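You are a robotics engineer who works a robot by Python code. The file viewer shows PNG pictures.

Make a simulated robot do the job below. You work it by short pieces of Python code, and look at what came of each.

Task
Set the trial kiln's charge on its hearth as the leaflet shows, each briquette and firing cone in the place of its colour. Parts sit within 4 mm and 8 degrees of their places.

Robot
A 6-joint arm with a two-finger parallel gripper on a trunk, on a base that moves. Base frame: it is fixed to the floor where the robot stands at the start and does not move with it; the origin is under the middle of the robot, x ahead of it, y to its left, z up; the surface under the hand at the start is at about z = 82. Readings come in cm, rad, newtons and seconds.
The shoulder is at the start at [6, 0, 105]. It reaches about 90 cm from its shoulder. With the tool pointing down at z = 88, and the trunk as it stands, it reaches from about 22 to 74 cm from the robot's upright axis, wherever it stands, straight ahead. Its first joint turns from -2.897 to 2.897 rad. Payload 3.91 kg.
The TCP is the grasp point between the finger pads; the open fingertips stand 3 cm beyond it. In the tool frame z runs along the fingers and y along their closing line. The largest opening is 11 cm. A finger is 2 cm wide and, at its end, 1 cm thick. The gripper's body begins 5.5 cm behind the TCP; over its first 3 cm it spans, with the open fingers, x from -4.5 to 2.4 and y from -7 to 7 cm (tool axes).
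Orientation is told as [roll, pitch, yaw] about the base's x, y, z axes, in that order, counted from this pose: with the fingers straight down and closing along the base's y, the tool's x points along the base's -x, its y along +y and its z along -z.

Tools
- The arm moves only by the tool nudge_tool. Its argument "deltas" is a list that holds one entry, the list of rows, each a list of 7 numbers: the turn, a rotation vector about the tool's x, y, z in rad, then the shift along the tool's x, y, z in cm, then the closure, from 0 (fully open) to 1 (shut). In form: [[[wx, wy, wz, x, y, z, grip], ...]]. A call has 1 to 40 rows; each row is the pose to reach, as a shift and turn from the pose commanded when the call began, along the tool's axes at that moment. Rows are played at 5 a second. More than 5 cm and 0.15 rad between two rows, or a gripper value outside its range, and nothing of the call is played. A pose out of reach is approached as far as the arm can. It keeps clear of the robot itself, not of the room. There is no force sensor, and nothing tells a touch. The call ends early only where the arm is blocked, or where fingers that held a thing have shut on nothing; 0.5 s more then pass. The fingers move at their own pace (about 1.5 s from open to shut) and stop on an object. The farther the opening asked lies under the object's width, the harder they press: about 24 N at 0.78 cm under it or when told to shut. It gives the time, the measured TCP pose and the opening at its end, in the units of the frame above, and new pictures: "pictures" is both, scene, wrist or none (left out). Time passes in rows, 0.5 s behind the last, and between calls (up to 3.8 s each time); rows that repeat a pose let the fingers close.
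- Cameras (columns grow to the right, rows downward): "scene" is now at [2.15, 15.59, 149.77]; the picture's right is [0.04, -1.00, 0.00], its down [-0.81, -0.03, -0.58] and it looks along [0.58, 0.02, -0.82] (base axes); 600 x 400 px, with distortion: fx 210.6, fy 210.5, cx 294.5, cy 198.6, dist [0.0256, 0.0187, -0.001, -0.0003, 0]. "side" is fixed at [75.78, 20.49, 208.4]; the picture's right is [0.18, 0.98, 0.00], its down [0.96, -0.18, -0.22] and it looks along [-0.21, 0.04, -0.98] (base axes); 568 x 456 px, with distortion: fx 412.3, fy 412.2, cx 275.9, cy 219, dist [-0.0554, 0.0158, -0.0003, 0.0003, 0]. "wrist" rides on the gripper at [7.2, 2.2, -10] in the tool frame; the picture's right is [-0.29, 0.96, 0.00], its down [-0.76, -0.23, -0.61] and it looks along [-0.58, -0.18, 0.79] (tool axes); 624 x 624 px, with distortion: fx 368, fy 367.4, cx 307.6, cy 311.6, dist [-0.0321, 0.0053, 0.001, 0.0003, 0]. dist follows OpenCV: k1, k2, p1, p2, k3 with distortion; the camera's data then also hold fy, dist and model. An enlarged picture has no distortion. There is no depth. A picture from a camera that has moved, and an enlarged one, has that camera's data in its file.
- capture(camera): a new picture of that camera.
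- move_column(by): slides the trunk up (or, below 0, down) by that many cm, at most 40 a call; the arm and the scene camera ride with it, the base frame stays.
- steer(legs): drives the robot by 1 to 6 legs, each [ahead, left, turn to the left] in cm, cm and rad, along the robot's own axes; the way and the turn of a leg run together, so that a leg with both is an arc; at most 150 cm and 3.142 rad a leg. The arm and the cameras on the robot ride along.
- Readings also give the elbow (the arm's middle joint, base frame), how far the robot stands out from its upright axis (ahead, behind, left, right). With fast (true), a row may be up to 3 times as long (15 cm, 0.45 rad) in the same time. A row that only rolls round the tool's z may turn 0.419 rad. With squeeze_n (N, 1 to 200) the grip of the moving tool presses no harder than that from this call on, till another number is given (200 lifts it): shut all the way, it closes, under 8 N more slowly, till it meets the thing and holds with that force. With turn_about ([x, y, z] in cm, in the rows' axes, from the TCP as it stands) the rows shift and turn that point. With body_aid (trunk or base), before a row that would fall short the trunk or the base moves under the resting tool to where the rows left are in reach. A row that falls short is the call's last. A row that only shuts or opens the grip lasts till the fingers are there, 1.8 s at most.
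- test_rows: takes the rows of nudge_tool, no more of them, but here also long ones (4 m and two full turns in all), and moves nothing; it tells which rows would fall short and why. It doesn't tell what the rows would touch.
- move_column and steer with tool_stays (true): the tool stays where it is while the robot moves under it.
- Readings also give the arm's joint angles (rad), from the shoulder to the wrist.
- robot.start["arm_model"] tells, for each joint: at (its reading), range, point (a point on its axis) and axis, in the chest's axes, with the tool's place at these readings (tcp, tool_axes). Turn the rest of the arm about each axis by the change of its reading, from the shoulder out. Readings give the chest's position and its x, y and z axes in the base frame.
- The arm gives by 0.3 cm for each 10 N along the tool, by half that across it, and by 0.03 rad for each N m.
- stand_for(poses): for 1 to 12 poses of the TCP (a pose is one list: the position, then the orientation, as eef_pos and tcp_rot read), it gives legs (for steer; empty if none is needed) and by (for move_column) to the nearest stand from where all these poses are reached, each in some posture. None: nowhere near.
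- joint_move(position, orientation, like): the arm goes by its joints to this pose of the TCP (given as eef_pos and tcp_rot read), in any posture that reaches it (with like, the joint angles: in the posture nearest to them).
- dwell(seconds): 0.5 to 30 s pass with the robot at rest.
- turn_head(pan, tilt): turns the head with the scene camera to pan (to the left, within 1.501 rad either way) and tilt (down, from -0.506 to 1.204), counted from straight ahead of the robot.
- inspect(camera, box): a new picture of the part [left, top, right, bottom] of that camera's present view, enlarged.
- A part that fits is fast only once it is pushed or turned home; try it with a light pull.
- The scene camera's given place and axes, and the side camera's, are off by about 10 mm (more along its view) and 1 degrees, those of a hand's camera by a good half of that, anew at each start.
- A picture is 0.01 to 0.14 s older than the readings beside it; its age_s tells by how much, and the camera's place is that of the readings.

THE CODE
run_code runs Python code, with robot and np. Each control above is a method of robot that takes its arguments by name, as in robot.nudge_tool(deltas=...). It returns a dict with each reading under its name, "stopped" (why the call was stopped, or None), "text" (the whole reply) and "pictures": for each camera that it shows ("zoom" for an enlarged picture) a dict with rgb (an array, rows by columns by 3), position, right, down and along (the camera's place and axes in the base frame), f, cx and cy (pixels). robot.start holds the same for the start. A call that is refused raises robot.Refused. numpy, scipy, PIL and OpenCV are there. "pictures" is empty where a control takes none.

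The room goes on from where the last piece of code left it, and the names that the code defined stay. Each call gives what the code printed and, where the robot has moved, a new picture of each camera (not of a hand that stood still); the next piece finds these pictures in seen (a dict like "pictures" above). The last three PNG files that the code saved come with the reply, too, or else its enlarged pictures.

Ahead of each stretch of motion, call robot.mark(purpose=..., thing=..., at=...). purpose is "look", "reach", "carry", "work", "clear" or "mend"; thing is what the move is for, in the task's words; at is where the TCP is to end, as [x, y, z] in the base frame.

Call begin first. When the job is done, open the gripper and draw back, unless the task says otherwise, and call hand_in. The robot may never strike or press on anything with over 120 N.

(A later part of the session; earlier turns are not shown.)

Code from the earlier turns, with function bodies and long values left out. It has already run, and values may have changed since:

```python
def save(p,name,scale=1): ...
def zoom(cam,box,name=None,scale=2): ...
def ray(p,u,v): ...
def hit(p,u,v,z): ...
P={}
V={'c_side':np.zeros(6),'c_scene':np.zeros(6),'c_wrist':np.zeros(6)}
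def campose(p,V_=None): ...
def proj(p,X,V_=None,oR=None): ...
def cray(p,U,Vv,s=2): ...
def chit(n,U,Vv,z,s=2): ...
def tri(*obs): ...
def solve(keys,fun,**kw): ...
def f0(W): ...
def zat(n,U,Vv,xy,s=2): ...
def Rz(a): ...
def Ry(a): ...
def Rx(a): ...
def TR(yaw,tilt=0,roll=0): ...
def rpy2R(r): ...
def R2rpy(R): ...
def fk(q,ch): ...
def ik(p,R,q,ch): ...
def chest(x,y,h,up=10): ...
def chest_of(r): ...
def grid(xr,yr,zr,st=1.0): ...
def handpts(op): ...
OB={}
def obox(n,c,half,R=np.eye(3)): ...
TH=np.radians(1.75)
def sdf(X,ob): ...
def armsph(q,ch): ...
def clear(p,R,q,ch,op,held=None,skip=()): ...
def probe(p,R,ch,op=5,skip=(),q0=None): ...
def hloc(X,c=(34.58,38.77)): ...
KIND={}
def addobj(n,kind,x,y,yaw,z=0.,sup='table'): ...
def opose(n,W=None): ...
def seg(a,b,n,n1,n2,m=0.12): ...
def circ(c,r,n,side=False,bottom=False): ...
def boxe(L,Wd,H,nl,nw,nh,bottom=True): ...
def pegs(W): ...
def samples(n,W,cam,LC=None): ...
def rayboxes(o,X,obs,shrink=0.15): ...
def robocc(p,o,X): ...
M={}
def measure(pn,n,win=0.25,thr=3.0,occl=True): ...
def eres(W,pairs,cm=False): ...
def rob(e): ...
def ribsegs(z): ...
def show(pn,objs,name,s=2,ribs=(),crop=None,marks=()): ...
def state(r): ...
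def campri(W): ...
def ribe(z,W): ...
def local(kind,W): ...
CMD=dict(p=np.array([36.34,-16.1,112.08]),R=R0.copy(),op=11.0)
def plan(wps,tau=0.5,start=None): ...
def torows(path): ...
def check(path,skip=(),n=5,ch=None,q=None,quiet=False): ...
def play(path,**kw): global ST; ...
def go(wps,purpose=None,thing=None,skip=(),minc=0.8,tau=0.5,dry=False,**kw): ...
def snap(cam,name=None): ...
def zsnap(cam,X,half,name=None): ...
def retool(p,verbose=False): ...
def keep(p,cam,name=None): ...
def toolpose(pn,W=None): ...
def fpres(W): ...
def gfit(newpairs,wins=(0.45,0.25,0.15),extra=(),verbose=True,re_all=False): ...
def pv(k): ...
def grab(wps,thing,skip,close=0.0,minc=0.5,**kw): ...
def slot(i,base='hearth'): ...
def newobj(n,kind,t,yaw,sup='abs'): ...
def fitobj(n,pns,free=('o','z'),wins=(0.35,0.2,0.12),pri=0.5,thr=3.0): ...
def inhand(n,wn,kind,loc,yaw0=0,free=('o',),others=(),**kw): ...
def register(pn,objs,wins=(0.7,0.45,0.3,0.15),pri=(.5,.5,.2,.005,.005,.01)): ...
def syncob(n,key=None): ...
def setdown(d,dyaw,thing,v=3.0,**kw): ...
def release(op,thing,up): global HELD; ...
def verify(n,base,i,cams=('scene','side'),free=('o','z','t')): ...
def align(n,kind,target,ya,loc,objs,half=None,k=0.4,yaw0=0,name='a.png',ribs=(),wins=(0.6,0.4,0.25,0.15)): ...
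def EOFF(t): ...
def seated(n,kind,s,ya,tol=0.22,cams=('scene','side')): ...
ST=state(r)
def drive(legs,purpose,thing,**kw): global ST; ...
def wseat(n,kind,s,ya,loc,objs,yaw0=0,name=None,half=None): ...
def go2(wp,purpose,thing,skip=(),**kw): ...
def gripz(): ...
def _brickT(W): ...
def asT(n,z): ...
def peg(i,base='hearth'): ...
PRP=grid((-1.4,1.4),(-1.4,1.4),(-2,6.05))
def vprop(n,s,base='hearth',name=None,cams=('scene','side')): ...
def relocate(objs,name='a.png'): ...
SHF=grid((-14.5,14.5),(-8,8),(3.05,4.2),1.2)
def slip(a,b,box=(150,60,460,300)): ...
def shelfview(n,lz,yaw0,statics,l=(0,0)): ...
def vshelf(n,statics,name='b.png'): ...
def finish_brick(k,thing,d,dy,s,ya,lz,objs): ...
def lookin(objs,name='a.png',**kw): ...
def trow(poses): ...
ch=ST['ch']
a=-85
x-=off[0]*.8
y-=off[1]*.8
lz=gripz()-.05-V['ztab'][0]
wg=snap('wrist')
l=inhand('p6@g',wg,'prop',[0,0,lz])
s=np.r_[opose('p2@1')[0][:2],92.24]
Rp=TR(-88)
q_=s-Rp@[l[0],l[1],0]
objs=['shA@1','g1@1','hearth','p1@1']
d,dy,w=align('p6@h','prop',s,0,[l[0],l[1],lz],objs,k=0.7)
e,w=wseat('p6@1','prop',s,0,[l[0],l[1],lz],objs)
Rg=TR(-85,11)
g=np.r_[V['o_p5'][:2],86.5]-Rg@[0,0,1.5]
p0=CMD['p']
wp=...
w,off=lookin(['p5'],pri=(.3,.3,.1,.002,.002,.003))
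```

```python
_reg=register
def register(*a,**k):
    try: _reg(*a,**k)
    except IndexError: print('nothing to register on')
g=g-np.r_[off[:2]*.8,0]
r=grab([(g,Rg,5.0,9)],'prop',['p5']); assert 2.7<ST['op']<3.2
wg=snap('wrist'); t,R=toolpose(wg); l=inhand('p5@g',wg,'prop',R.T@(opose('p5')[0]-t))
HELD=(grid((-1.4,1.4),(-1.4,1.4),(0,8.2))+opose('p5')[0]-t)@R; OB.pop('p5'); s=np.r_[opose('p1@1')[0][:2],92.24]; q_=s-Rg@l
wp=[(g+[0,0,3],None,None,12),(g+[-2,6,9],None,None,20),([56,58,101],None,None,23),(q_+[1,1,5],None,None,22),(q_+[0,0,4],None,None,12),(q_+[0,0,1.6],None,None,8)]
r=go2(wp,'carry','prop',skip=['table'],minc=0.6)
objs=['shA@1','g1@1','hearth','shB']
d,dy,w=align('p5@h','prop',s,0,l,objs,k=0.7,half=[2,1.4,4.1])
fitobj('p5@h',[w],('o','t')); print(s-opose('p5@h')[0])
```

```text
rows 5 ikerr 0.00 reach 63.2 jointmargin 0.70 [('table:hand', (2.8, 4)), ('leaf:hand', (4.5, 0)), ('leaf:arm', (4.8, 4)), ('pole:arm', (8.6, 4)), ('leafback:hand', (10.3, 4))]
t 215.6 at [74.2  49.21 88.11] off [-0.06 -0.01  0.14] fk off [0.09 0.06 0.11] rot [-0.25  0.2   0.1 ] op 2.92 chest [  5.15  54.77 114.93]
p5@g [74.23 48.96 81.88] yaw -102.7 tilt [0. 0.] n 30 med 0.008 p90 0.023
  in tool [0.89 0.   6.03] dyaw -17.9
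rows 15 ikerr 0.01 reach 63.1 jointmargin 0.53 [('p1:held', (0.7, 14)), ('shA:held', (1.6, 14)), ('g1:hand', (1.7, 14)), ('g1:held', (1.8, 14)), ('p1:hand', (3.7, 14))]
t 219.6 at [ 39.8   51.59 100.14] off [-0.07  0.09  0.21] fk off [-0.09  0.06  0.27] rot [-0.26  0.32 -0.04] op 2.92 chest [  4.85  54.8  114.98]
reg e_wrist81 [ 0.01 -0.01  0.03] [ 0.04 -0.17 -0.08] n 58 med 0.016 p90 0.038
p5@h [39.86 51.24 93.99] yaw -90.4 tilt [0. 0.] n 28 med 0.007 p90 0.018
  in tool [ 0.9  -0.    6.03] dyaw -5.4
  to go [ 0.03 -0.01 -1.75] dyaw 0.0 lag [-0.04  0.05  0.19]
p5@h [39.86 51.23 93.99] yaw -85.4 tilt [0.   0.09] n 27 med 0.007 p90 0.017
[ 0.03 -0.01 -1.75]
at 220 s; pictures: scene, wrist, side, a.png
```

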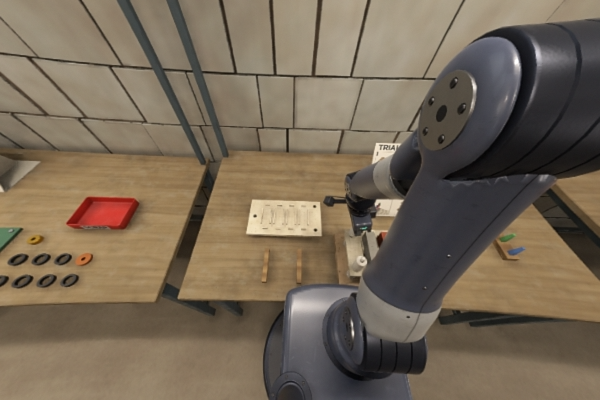

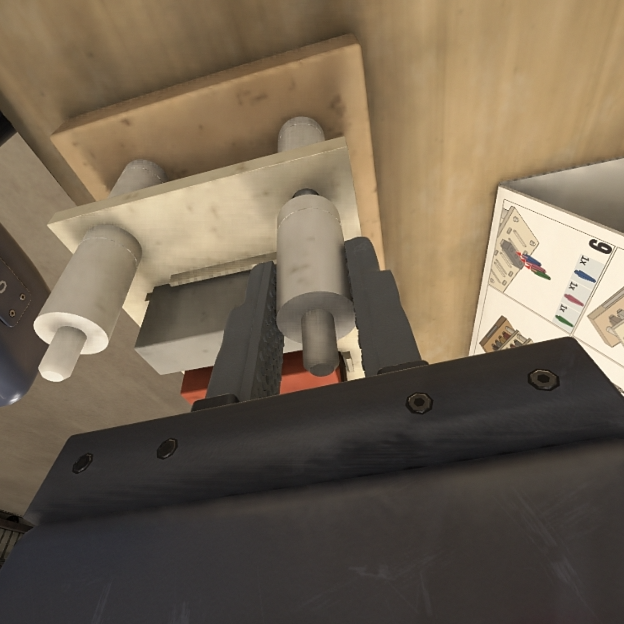

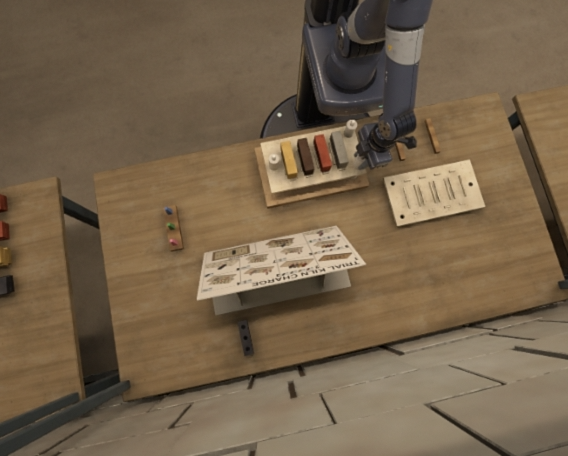

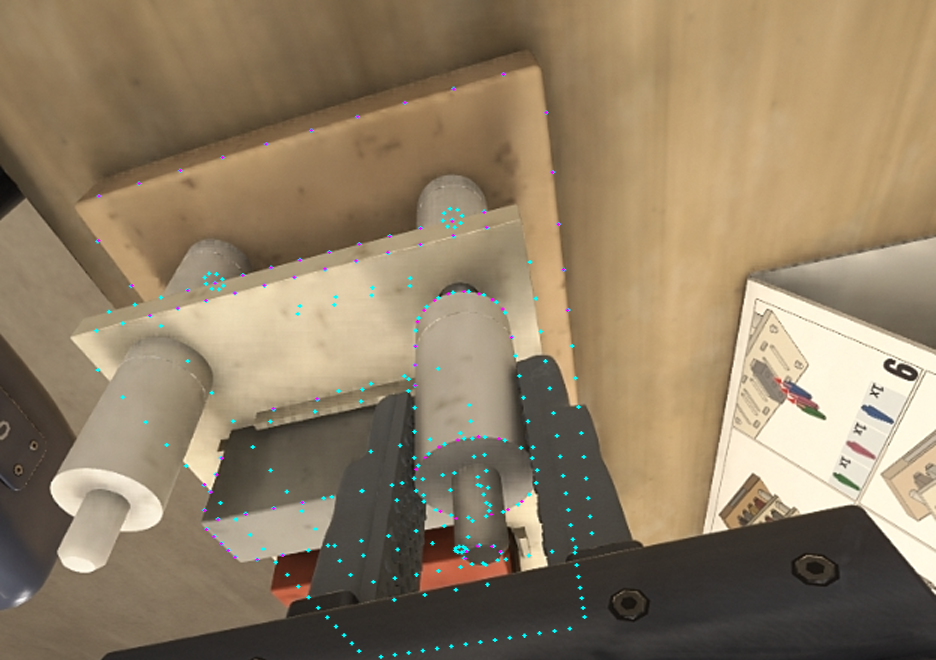

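```python
r=setdown([d[0],d[1],-1.85],0,'prop',v=2.5)
e,w=wseat('p5@1','prop',s,0,l,objs,half=[2,1.4,4.1]); assert np.abs(e[:2]).max()<0.2 and abs(e[2])<0.25
release(4.6,'prop',8); V['z_p5@1'][0]=92.27; V['o_p5@1'][2]=np.radians(-85); syncob('p5@1')
x,y,a=V['o_shB']; a=np.degrees(a)-270; p0=CMD['p']
wp=[(p0+[0,1.3,6],None,None,15),(p0+[0,5,7],TR(-86,8),5,20),([x,y-2,97],TR(a),8.6,23),([x,y,93],TR(a),8.6,18),([x,y,89.8],TR(a),8.6,10)]
r=go2(wp,'reach','shelf',minc=0.5)
w=snap('wrist'); register(w,['shB'],wins=(.5,.3,.15)); t,R=toolpose(w); off=t-CMD['p']; print(off,np.degrees(R2rpy(R)),a); show(w,['shB'],'a.png',crop=(0,0,624,440),ribs=['shB'],s=1.5)
s_=zsnap('scene',[35,40,96],18); t_=zsnap('side',[35,40,96],18); register(s_,['hearth','shA@1'],wins=(.3,.15),pri=(.15,.15,.1,.002,.002,.002))
for n,i in (('p5@1',0),('p6@1',1),('p4@1',2)): fitobj(n,[s_,t_],('o','z','t')); print('  ',opose(n)[0]-peg(i))
for i,n in enumerate(['g1@1','r2@1','b1@1','y1@1']): fitobj(n,[s_,t_],('o','z')); print('  ',opose(n)[0]-slot(i,'shA@1')[0])
show(s_,['p5@1','p6@1','p4@1'],'b.png',s=1.5)
```

```text
t 220.8 at [39.81 51.49 98.49] off [-0.08 -0.02  0.41] fk off [-0.23 -0.04  0.44] rot [-0.42  0.24 -0.03] op 2.92 chest [  4.69  54.77 114.98]
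reg e_wrist82 [ 0.03 -0.04  0.06] [ 0.1   0.03 -0.  ] n 62 med 0.017 p90 0.043
p5@1 [39.87 51.14 92.28] yaw -98.8 tilt [0. 0.] n 21 med 0.014 p90 0.063
  in tool [0.89 0.   6.03] dyaw -13.9
  to go [ 0.03  0.09 -0.04] dyaw 0.0 lag [-0.07 -0.06  0.37]
t 221.5 at [39.83 51.61 98.13] off [-0.06  0.1   0.05] fk off [-0.1  -0.05  0.15] rot [-0.08  0.22  0.04] op 4.63 chest [  4.74  54.77 114.95]
rows 13 ikerr 0.01 reach 44.7 jointmargin 0.53 [('p5:hand', (0.7, 2)), ('g1:hand', (1.9, 0)), ('shB:hand', (1.9, 12)), ('p1:hand', (2.9, 0)), ('shA:hand', (3.7, 0))]
t 224.6 at [50.2  75.37 89.78] off [ 0.05  0.03 -0.02] fk off [0.   0.1  0.02] rot [-0.06  0.17  0.13] op 8.57 chest [  4.93  54.92 114.92]
reg e_wrist84 [ 0.08 -0.11  0.05] [ 0.02  0.   -0.08] n 23 med 0.003 p90 0.007
[ 0.12 -0.08  0.01] [ -0.16  -0.06 -88.23] -88.3664156572924
reg e_scene84 [-0.01 -0.06 -0.01] [-0.03 -0.01 -0.03] n 20 med 0.005 p90 0.013
p5@1 [40.   51.07 92.57] yaw -84.8 tilt [-0.05  0.12] n 43 med 0.007 p90 0.021
   [ 0.13 -0.23  7.7 ]
p6@1 [29.23 50.88 92.93] yaw -88.0 tilt [0.02 0.21] n 46 med 0.008 p90 0.049
   [ 0.32 -0.11  8.06]
p4@1 [35.08 26.94 92.3 ] yaw -79.9 tilt [0.1  0.13] n 77 med 0.013 p90 0.026
   [0.01 0.12 7.43]
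g1@1 [34.54 46.5  92.32] yaw 1.5 tilt [0. 0.] n 40 med 0.014 p90 0.052
   [-0.01  0.07  0.13]
r2@1 [34.63 41.51 92.09] yaw 2.0 tilt [0. 0.] n 40 med 0.009 p90 0.018
   [-0.06  0.09 -0.1 ]
b1@1 [34.87 36.38 92.3 ] yaw 1.7 tilt [0. 0.] n 58 med 0.011 p90 0.020
   [ 0.04 -0.05  0.11]
y1@1 [34.96 31.38 92.31] yaw 1.5 tilt [0. 0.] n 74 med 0.010 p90 0.037
   [-0.01 -0.05  0.11]
at 225 s; pictures: scene, wrist, side, a.png, b.png
```

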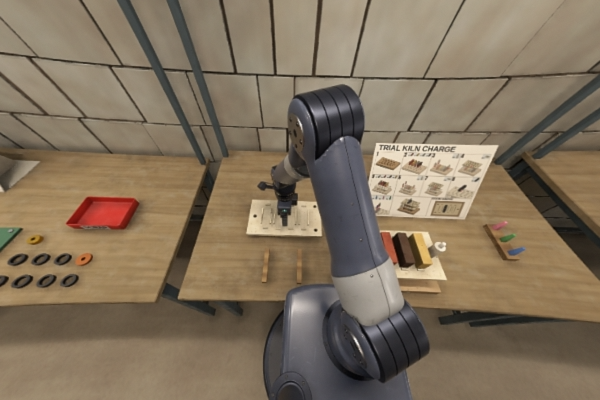

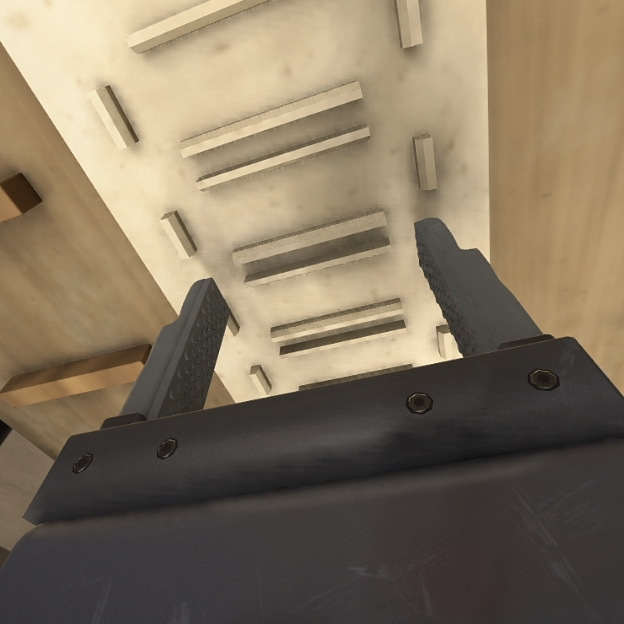

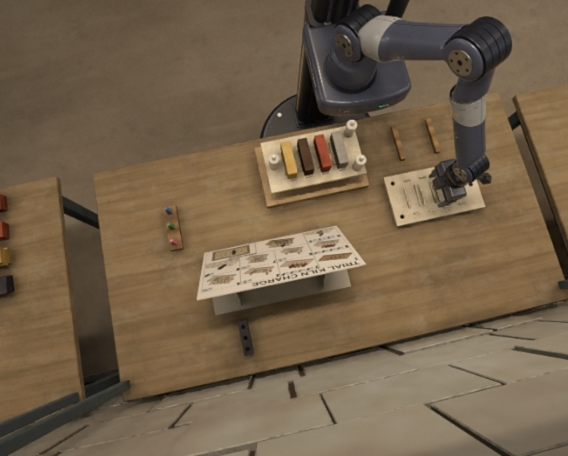

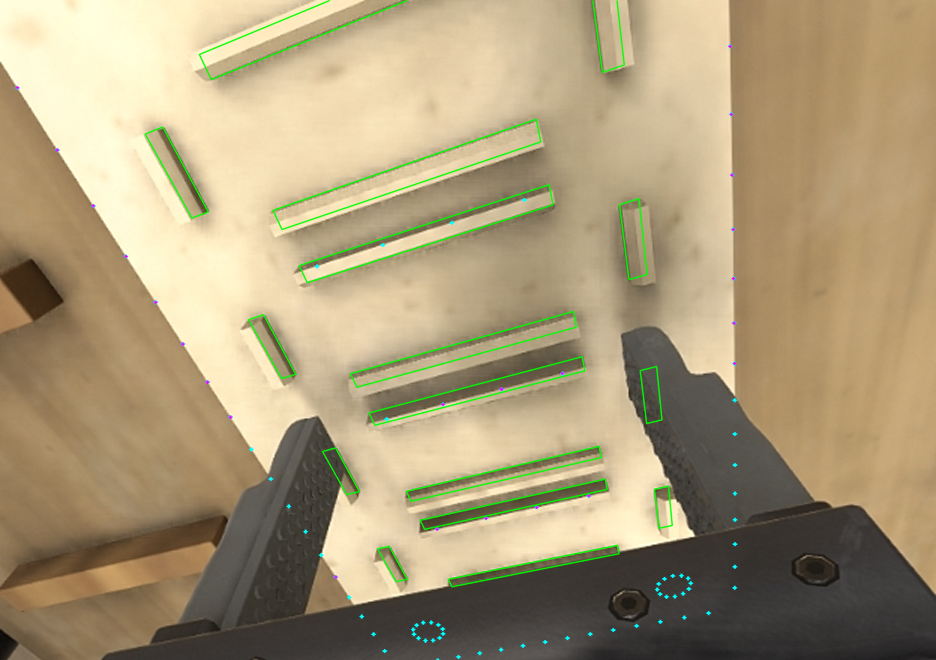

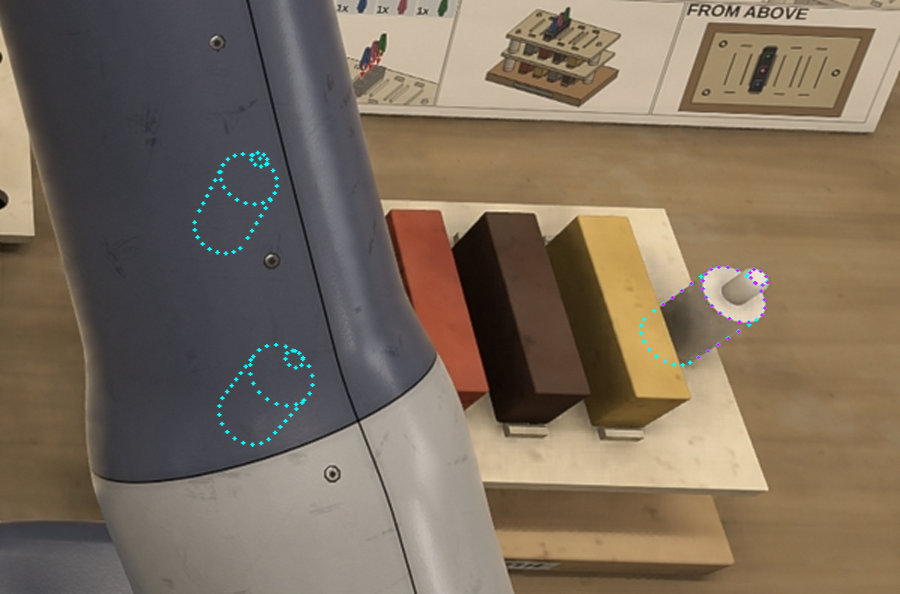

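```python
for n,i,lo in (('p5@1',0,'p1@1'),('p6@1',1,'p2@1')):
    V['z_'+n][0]=92.28; V['o_'+n][:2]=V['o_'+lo][:2]; V['t_'+n][:]=0; fitobj(n,[t_],('o',)); print('  ',opose(n)[0]-peg(i)); syncob(n)
V['z_r2@1'][0]=92.3; fitobj('r2@1',[t_],('o',))
x-=off[0]*.8; y-=off[1]*.6
r=grab([([x,y,88.6],TR(a),8.3,4),([x,y,87.8],TR(a),8.3,3)],'shelf',['shB']); assert 6.6<ST['op']<7.3
wg=snap('wrist'); lz=gripz()-opose('shB')[0][2]; print(lz); l=inhand('shB@g',wg,'shelf',[0,0,lz],yaw0=270,free=('o','z'))
HELD=SHF; OB.pop('shB'); obox('bat2',[50.1,75.3,82.8],[5.5,7,.8],Rz(TH))
pins=np.array([opose(n)[0] for n in ('p5@1','p6@1','p4@1')]); dp=(pins-np.array([peg(i) for i in range(3)])).mean(0); X0,Y0=V['o_hearth'][:2]+dp[:2]; ya=np.degrees(V['o_hearth'][2]); print(X0,Y0)
wp=[([x,y,90.5],None,None,5),([x-1,y,96],TR(a+60),None,9),([x-3,y-1,102],TR(a+120),None,9),([x-6,y-4,106.8],TR(ya+90),None,9),([X0+.5,Y0+2,106.6],None,None,14),([X0,Y0,105.5],None,None,5)]
path=plan(wp,0.7); c=check(path,skip=['table','bat2']); show(wg,['shB@g'],'a.png',crop=(0,0,624,440),ribs=['shB@g'],s=1.5)
```

```text
p5@1 [39.92 51.16 92.28] yaw -84.7 tilt [0. 0.] n 42 med 0.010 p90 0.024
   [ 0.05 -0.15  7.41]
p6@1 [28.97 51.06 92.28] yaw -88.0 tilt [0. 0.] n 41 med 0.015 p90 0.053
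   [0.07 0.07 7.41]
r2@1 [34.71 41.47 92.3 ] yaw 2.0 tilt [0. 0.] n 40 med 0.010 p90 0.022
rows 5 ikerr 0.00 reach 44.6 jointmargin 0.98 [('table:hand', (2.8, 4)), ('bat:hand', (8.5, 4)), ('pole:arm', (8.6, 4)), ('table:arm', (15.8, 4)), ('p6:arm', (16.2, 4))]
t 226.8 at [50.   75.37 88.1 ] off [-0.05 -0.01  0.3 ] fk off [0.05 0.14 0.24] rot [ 0.   -0.06  0.07] op 6.99 chest [  4.92  54.9  114.92]
4.342641426085109
shB@g [50.04 75.41 83.55] yaw 181.8 tilt [0. 0.] n 25 med 0.004 p90 0.009
  in tool [ 0.03 -0.03  4.41] dyaw -0.0
34.772933955640845 38.99891248841067
rows 48 ikerr 0.01 reach 44.6 jointmargin 0.56 [('p4:held', (0.8, 47)), ('p6:held', (0.8, 47)), ('p5:held', (0.8, 47)), ('p5:hand', (3.2, 40)), ('p6:hand', (4.2, 41))]
at 227 s; pictures: scene, wrist, side, a.png
```

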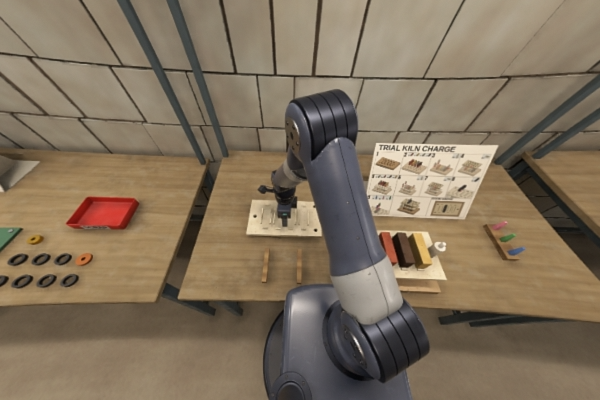

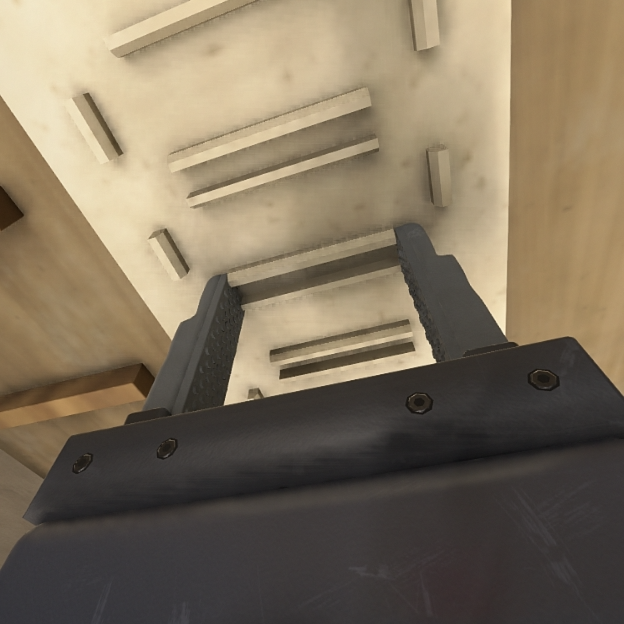

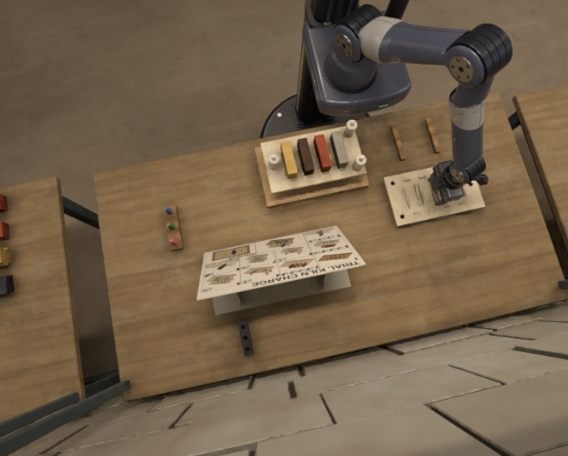

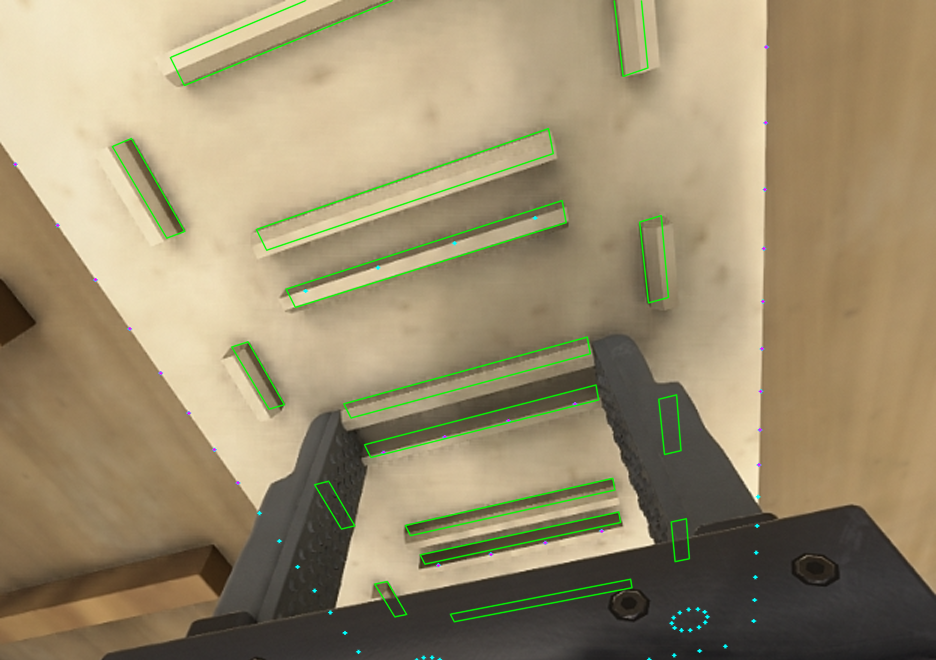

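```python
wp=[([x,y,90.3],None,None,5),([x-1,y,96.5],TR(a+50),None,10.5),([x-3,y-1,102.5],TR(a+100),None,10.5),([x-6,y-5,107],TR(a+145),None,10.5),([X0+.7,Y0+2,106.7],TR(ya+90),None,15),([X0,Y0,105.5],None,None,5)]
path=plan(wp,0.7); assert len(path)<=40; print(robot.test_rows(deltas=[torows(path)])['text'])
c=check(path[:-4],skip=['table','bat2'],n=8)
r=go(wp,'carry','shelf',skip=['table','bat2'],tau=0.7,minc=0.6)
def shelfview(n,lz,yaw0,statics,l=(0,0)):
    w=snap('wrist'); c=CMD['p']-[0,0,3]; s_=zsnap('scene',c+[0,3,-3],20); t_=zsnap('side',c,18)
    t,R=toolpose(w); newobj(n,'shelf',t+R@[l[0],l[1],lz],np.degrees(R2rpy(R)[2])+yaw0)
    for pn in (s_,t_): tt,RR=opose(n); P[pn]['OB'][n.split('@')[0]]=(tt+[0,0,.6],np.array([8.2,14.7,.6]),RR)
    register(s_,statics,wins=(.3,.15),pri=(.1,.1,.1,.001,.001,.001))
    fitobj(n,[s_,t_],('o','z','t'),wins=(.3,.2,.12,.1)); print('in tool',R.T@(opose(n)[0]-t)); show(s_,[n],'a.png'); show(t_,[n],'b.png'); return s_,t_,w
s_,t_,w=shelfview('shB@h',4.35,-90,['hearth','shA@1','p6@1'])
t,R=opose('shB@h')
for (px,py),n in zip(pegs(V),['p5@1','p6@1','p4@1']): print(n,opose(n)[0]+[0,0,8.24]-(t+R@[px,py,0]))
```

```text
every row is in reach
rows 35 ikerr 0.01 reach 44.6 jointmargin 0.57 [('p4:held', (1.8, 34)), ('p6:held', (1.8, 34)), ('p5:held', (1.8, 34)), ('p5:hand', (3.3, 31)), ('p6:hand', (4.3, 32)), ('hearth:held', (4.6, 4)), ('bat:held', (5.2, 5)), ('g1:held', (5.3, 34))]
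rows 39 ikerr 0.01 reach 44.6 jointmargin 0.57 [('p4:held', (0.8, 38)), ('p6:held', (0.8, 38)), ('p5:held', (0.8, 38)), ('p5:hand', (3.3, 31)), ('p6:hand', (4.3, 32))]
t 234.9 at [ 34.74  39.1  105.71] off [-0.03  0.1   0.21] fk off [-0.1   0.06  0.26] rot [-0.12  0.11 -0.47] op 6.99 chest [  4.8   54.7  114.91]
reg e_scene86 [ 0.03 -0.08 -0.02] [-0.05 -0.   -0.02] n 23 med 0.011 p90 0.023
shB@h [ 34.88  38.96 101.32] yaw 1.2 tilt [-0.07  0.11] n 81 med 0.015 p90 0.026
in tool [ 0.13 -0.11  4.3 ]
p5@1 [-0.19 -0.08 -0.77]
p6@1 [-0.17  0.05 -0.8 ]
p4@1 [-0.05  0.15 -0.8 ]
at 235 s; pictures: scene, wrist, side, a.png, b.png
```

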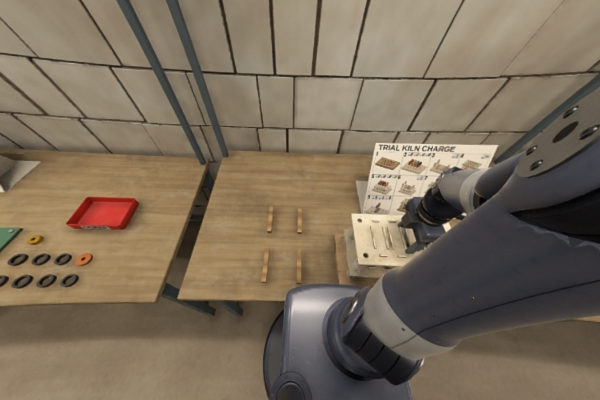

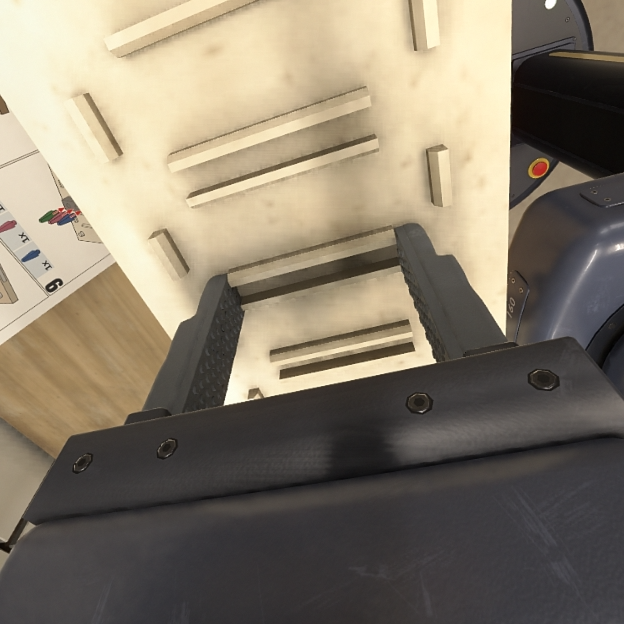

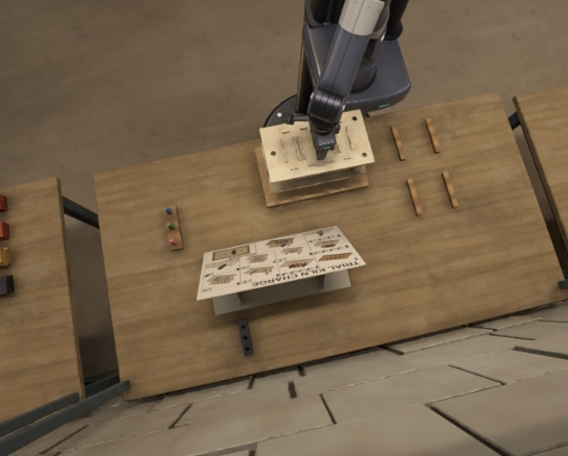

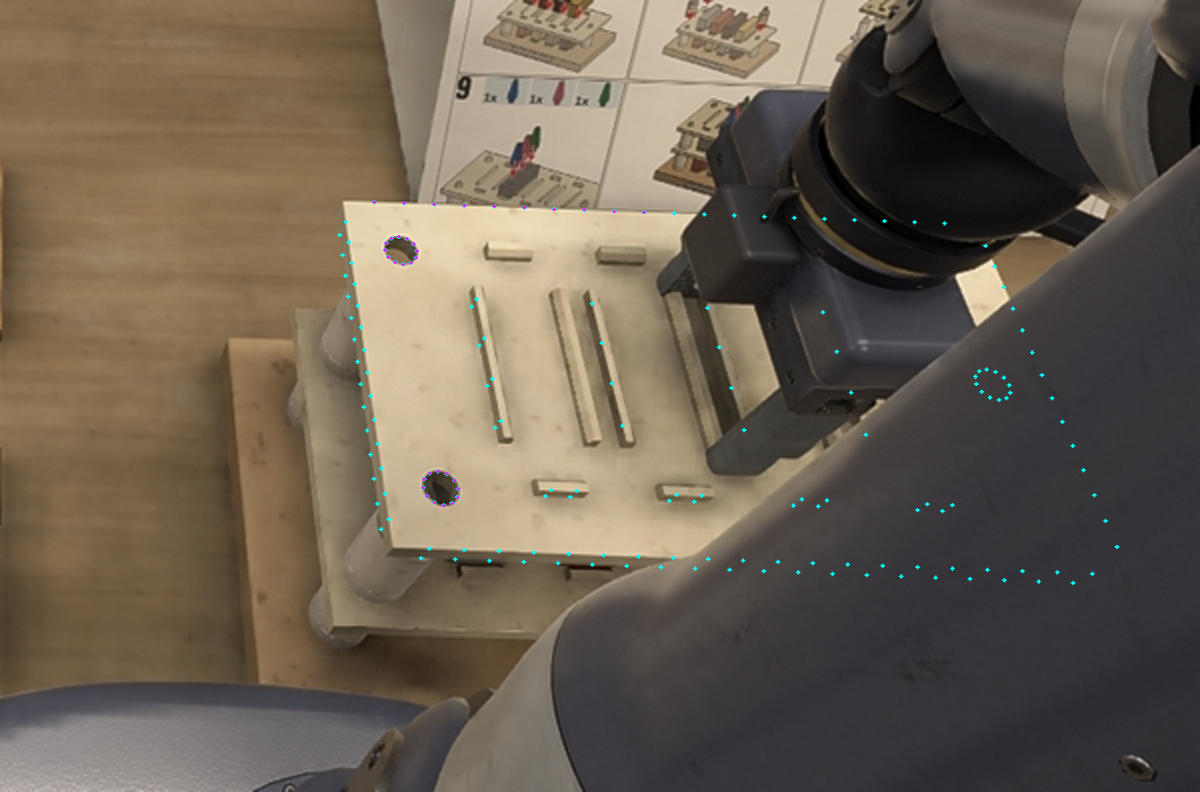

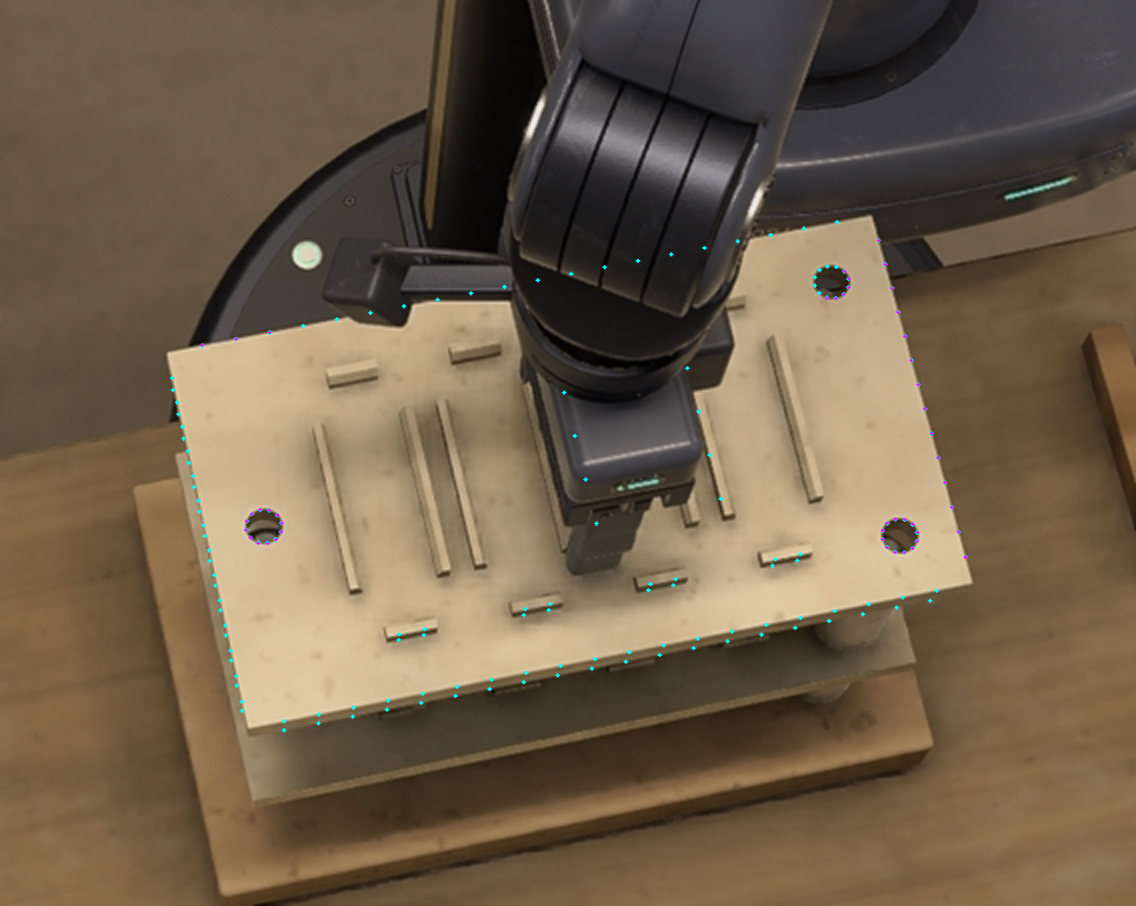

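```python
p0=CMD['p'].copy(); Rn=Rz(np.radians(.15))@CMD['R']
robot.mark(purpose='carry',thing='shelf',at=[34.7,39.0,102.6])
r=play(plan([(p0+[-.12,.05,-.35],Rn,None,2),(p0+[-.12,.05,-1.7],Rn,None,2)],0.3))
assert abs(ST['p'][2]-CMD['p'][2]-0.2)<0.3
r=play(plan([(p0+[-.12,.05,-2.97],None,None,2)],0.3))
s_,t_,w=shelfview('shB@1',4.3,-90,['hearth','shA@1']); print(opose('shB@1')[0]-opose('hearth')[0])
```

```text
t 236.4 at [ 34.68  39.07 104.03] off [0.03 0.02 0.23] fk off [-0.05 -0.1   0.19] rot [ 0.05  0.23 -0.1 ] op 6.99 chest [  4.82  54.7  114.91]
t 237.6 at [ 34.69  39.16 102.81] off [0.04 0.11 0.28] fk off [-0.08  0.    0.3 ] rot [ 0.05  0.12 -0.1 ] op 6.99 chest [  4.8   54.71 114.92]
reg e_scene88 [-0.01 -0.09  0.01] [-0.04  0.   -0.01] n 10 med 0.009 p90 0.013
shB@1 [34.79 38.91 98.41] yaw 1.7 tilt [-0.   -0.04] n 26 med 0.001 p90 0.003
in tool [ 0.2  -0.14  4.3 ]
[ 0.06 -0.08 16.52]
at 238 s; pictures: scene, wrist, side, a.png, b.png
```

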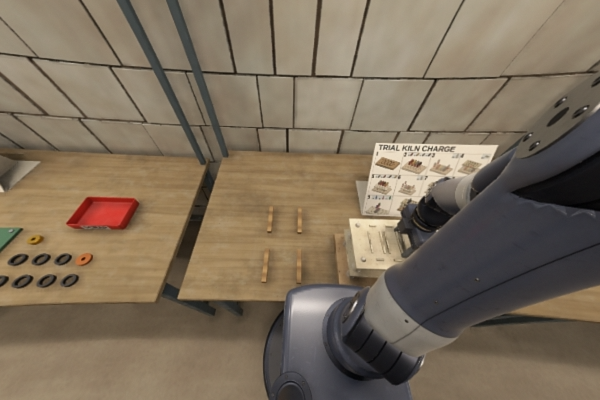

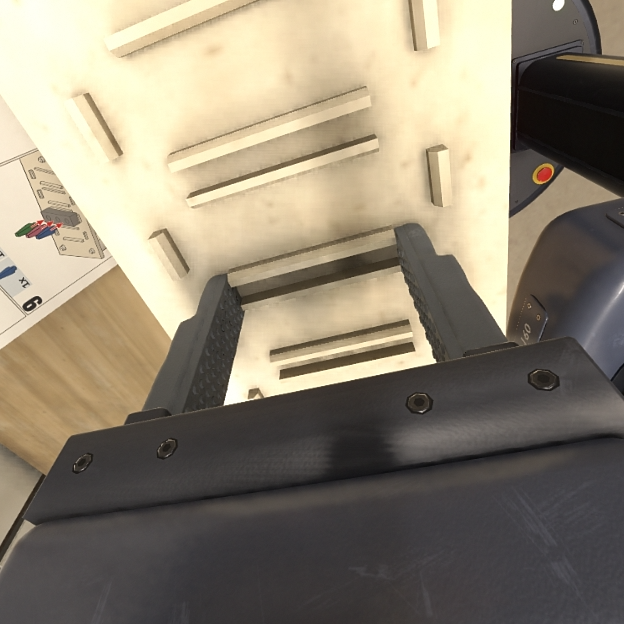

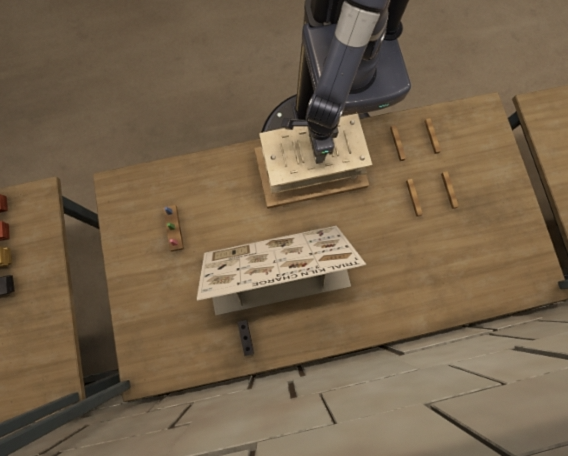

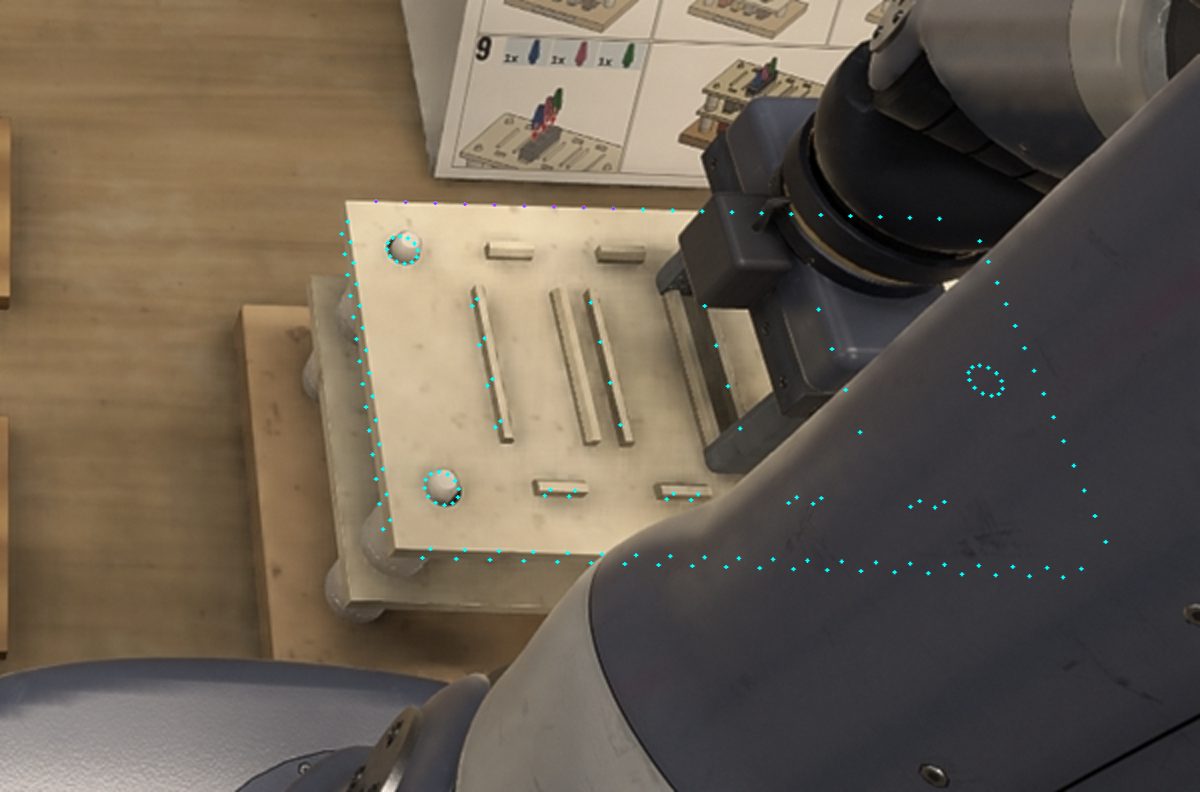

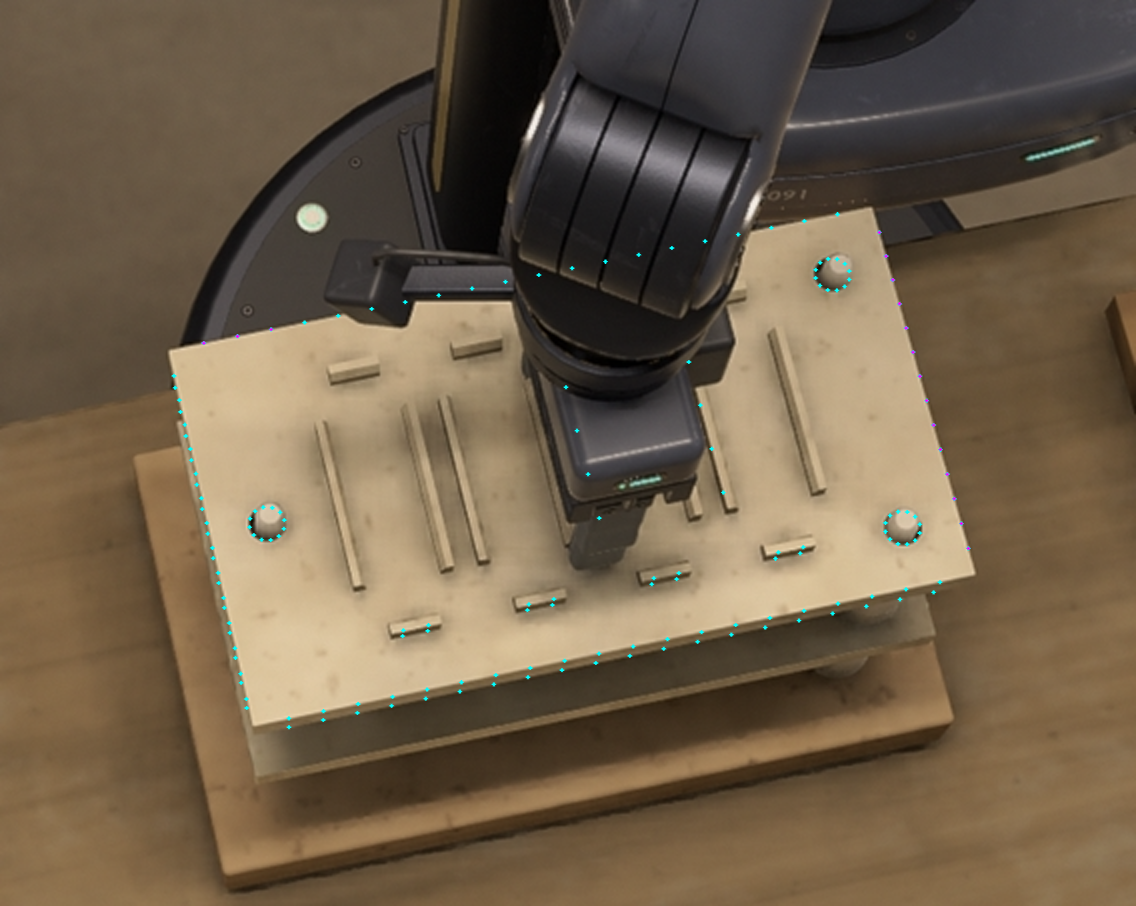

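```python
release(8.2,'shelf',4); KIND['shB@1']='shelfo'; V['t_shB@1'][:]=0
for k in [k for k in M if k[1]=='shB@1']: M.pop(k)
syncob('shB@1')
print('leaf',tri(('SL',113,61),('TD',463,443)),tri(('SL',1087,93),('TC',618,257)),tri(('SL',1012,738),('TB',688,679)))
f=chit('TC',902,293,82.3); o,d=cray(P['TC'],866,210); print('fin',f,o+d*(f[1]-.1-o[1])/d[1])
print('platform left side',[chit('SP',*q,87) for q in [(304,300),(295,450),(283,650)]])
obox('leaf',[62.65,22.3,95.3],[0.4,21,15.05],Rz(np.radians(1.2))@Ry(np.radians(30.2)))
for st in ((16,3.8,0),(17,4,0),(18,4.6,-.15)):
    ch=chest(*st); print(st)
    for gx in (0,1.6):
        for tl in (-10,0,10):
            R=TR(2,tl); probe(np.array([82.7+gx,9.6,83.6])-R@[0,0,2.3],R,ch,4.6,skip=['holder','table','leafback'])
```

```text
t 238.3 at [ 34.84  38.86 102.78] off [ 0.19 -0.19  0.25] fk off [ 0.03 -0.08  0.31] rot [ 0.06  0.   -0.1 ] op 8.15 chest [  4.79  54.74 114.93]
leaf (array([ 69.66,  43.44, 108.18]), np.float64(0.0)) (array([ 70.53,   1.5 , 108.14]), np.float64(0.04)) (array([55.43,  1.2 , 82.39]), np.float64(0.01))
fin [73.39 10.07 82.3 ] [69.75  9.97 93.33]
platform left side [array([13.12, 17.75, 87.  ]), array([ 7.9 , 17.71, 87.  ]), array([ 1.76, 17.67, 87.  ])]
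(16, 3.8, 0)
[83.1   9.61 85.87] d=65.5 e=0.00 [-0.09  1.43  0.    0.57  0.01  1.32  0.05] [('leaf:arm', 0.7), ('wall:arm', 3.9), ('wall:hand', 4.7), ('leaf:hand', 7.2)]
[82.7  9.6 85.9] d=61.6 e=0.00 [-0.1   1.31  0.    0.83 -0.    1.    0.06] [('leaf:arm', 1.0), ('leaf:hand', 5.4), ('wall:hand', 7.0), ('wall:arm', 7.9)]
[82.3   9.59 85.87] d=57.7 e=0.00 [-0.1   1.23  0.    1.04 -0.02  0.7   0.08] [('leaf:arm', -0.5), ('leaf:hand', 4.1), ('pole:arm', 8.6), ('wall:hand', 8.8)]
[84.7   9.61 85.87] d=67.1 e=0.00 [-0.09  1.5   0.    0.43  0.01  1.39  0.05] [('leaf:arm', 0.0), ('wall:arm', 2.3), ('wall:hand', 3.1), ('pole:arm', 8.6)]
[84.3  9.6 85.9] d=63.1 e=0.01 [-0.09  1.35  0.    0.74 -0.    1.05  0.06] [('leaf:arm', 1.2), ('wall:hand', 5.4), ('wall:arm', 6.3), ('leaf:hand', 6.8)]
[83.9   9.59 85.87] d=59.3 e=0.00 [-0.1   1.26  0.    0.96 -0.02  0.74  0.07] [('leaf:arm', 0.1), ('leaf:hand', 5.5), ('wall:hand', 7.2), ('pole:arm', 8.6)]
(17, 4, 0)
[83.1   9.61 85.87] d=64.5 e=0.00 [-0.09  1.4   0.    0.64  0.01  1.27  0.05] [('leaf:arm', 1.4), ('wall:arm', 3.9), ('wall:hand', 4.7), ('leaf:hand', 7.2)]
[82.7  9.6 85.9] d=60.6 e=0.00 [-0.09  1.29  0.    0.89 -0.    0.96  0.06] [('leaf:arm', 1.4), ('leaf:hand', 5.4), ('wall:hand', 7.0), ('wall:arm', 7.9)]
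[82.3   9.59 85.87] d=56.7 e=0.00 [-0.1   1.21  0.    1.09 -0.02  0.67  0.08] [('leaf:arm', -0.3), ('leaf:hand', 4.1), ('pole:arm', 8.6), ('wall:hand', 8.8)]
[84.7   9.61 85.87] d=66.1 e=0.00 [-0.09  1.46  0.    0.52  0.01  1.34  0.05] [('leaf:arm', 0.9), ('wall:arm', 2.3), ('wall:hand', 3.1), ('pole:arm', 8.6)]
[84.3  9.6 85.9] d=62.1 e=0.00 [-0.09  1.33  0.    0.8  -0.    1.02  0.06] [('leaf:arm', 1.7), ('wall:hand', 5.4), ('wall:arm', 6.3), ('leaf:hand', 6.8)]
[83.9   9.59 85.87] d=58.3 e=0.00 [-0.1   1.24  0.    1.01 -0.02  0.71  0.07] [('leaf:arm', 0.4), ('leaf:hand', 5.5), ('wall:hand', 7.2), ('pole:arm', 8.6)]
(18, 4.6, -0.15)
[83.1   9.61 85.87] d=63.6 e=0.01 [-0.25  1.37  0.    0.7   0.01  1.24  0.06] [('leaf:arm', 1.9), ('wall:arm', 3.9), ('wall:hand', 4.7), ('leaf:hand', 7.2)]
[82.7  9.6 85.9] d=59.7 e=0.00 [-0.25  1.26  0.    0.94 -0.    0.94  0.07] [('leaf:arm', 1.7), ('leaf:hand', 5.4), ('wall:hand', 7.0), ('wall:arm', 7.9)]
[82.3   9.59 85.87] d=55.8 e=0.00 [-0.25  1.19  0.    1.13 -0.02  0.64  0.09] [('leaf:arm', -0.1), ('leaf:hand', 4.1), ('pole:arm', 8.6), ('wall:hand', 8.8)]
[84.7   9.61 85.87] d=65.2 e=0.00 [-0.24  1.42  0.    0.59  0.01  1.3   0.06] [('leaf:arm', 1.6), ('wall:arm', 2.3), ('wall:hand', 3.1), ('pole:arm', 8.6)]
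[84.3  9.6 85.9] d=61.2 e=0.00 [-0.25  1.3   0.    0.85 -0.    0.99  0.06] [('leaf:arm', 2.0), ('wall:hand', 5.4), ('wall:arm', 6.3), ('leaf:hand', 6.8)]
[83.9   9.59 85.87] d=57.4 e=0.00 [-0.25  1.22  0.    1.06 -0.02  0.69  0.08] [('leaf:arm', 0.7), ('leaf:hand', 5.5), ('wall:hand', 7.2), ('pole:arm', 8.6)]
at 238 s; pictures: scene, wrist, side
```

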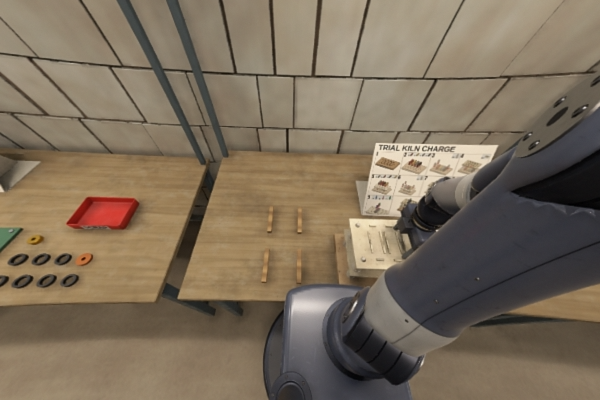

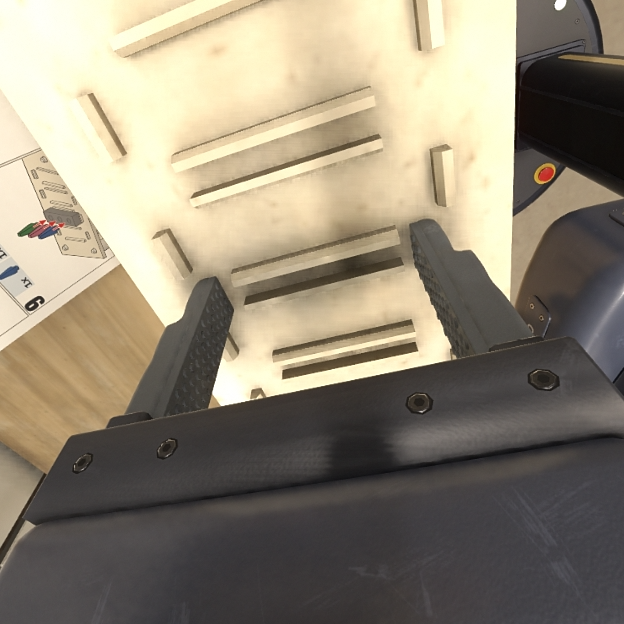

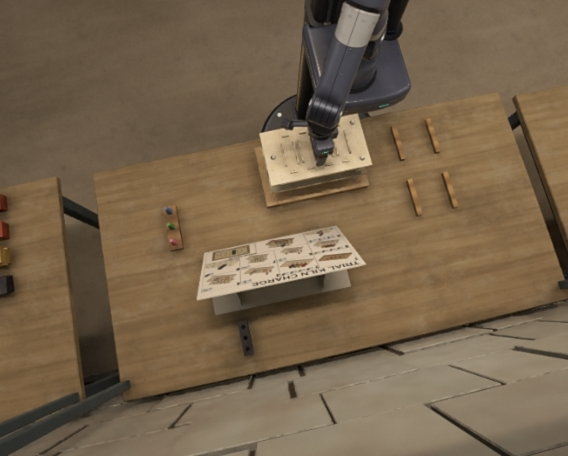

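```python
p0=CMD['p']; r=go([(p0+[0,0,4.5],None,6,12)],skip=['shB'],minc=0.5,tau=0.4)
r=drive([[0,-49.6,0]],'reach','cone holder')
t_=zsnap('side',[25,0,125],24); p_,R_,pp,ax=fk(ST['q'],ST['ch']); n_=np.cross(ax[3],ax[2]); n_*=-np.sign(n_[2])
show(t_,[],'b.png',marks=[[pp[4]-ax[3]*s+4*(n_*np.cos(t)+ax[2]*np.sin(t)) for s in (6,12,18) for t in np.linspace(0,6.28,40)]],s=1.5)
s_=zsnap('scene',[35,40,95],20); t2=zsnap('side',[35,40,98],19); register(s_,['hearth','shA@1'],wins=(.6,.3,.15),pri=(.3,.3,.1,.002,.002,.004))
fitobj('shB@1',[s_,t2],('o','z','t'),wins=(.3,.2,.12,.1)); print('  from hearth',opose('shB@1')[0]-opose('hearth')[0]); show(s_,['shB@1','hearth','shA@1'],'a.png',s=2)
```

```text
rows 4 ikerr 0.01 reach 31.2 jointmargin 0.56 [('r2:hand', (3.3, 0)), ('b1:hand', (3.3, 0)), ('g1:hand', (6.1, 0)), ('y1:hand', (6.2, 0)), ('shA:hand', (8.0, 0))]
t 239.5 at [ 34.53  39.03 107.17] off [-0.12 -0.02  0.14] fk off [-0.24 -0.04  0.06] rot [ 0.06  0.   -0.1 ] op 6.06 chest [  4.77  54.72 114.92]
time_s: 242.5
eef_pos: [34.46, -11.2, 107.14]
tcp_rot: [0.0, 0.001, 1.593]
opening: 6.06
joint angles: [0.593, 0.201, 0.0, 2.054, 0.0, 0.885, -2.185]
elbow: [14.64, 2.29, 151.36]
trunk travel left (down, up): [-58.9, 0.1]
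robot x, y, heading: [5.03, 4.46, 0.002]
stands out: [35.4, 29.6, 29.6, 29.6]
chest position: [4.98, 4.7, 114.89]
chest axes: [[1.0, 0.0, -0.0002], [0.0, 1.0, -0.0004], [0.0002, 0.0004, 1.0]]
head pan, tilt: [0.035, 0.953]
off [-0.17  0.31  0.11] [-0.06 -0.   -0.1 ] stopped None
reg e_scene91 [-0.01 -0.06 -0.01] [-0.01  0.01 -0.03] n 17 med 0.004 p90 0.015
shB@1 [34.79 38.9  98.4 ] yaw 1.7 tilt [-0.07 -0.01] n 68 med 0.009 p90 0.014
  from hearth [ 0.06 -0.09 16.52]
at 242 s; pictures: scene, wrist, side, b.png, a.png
```

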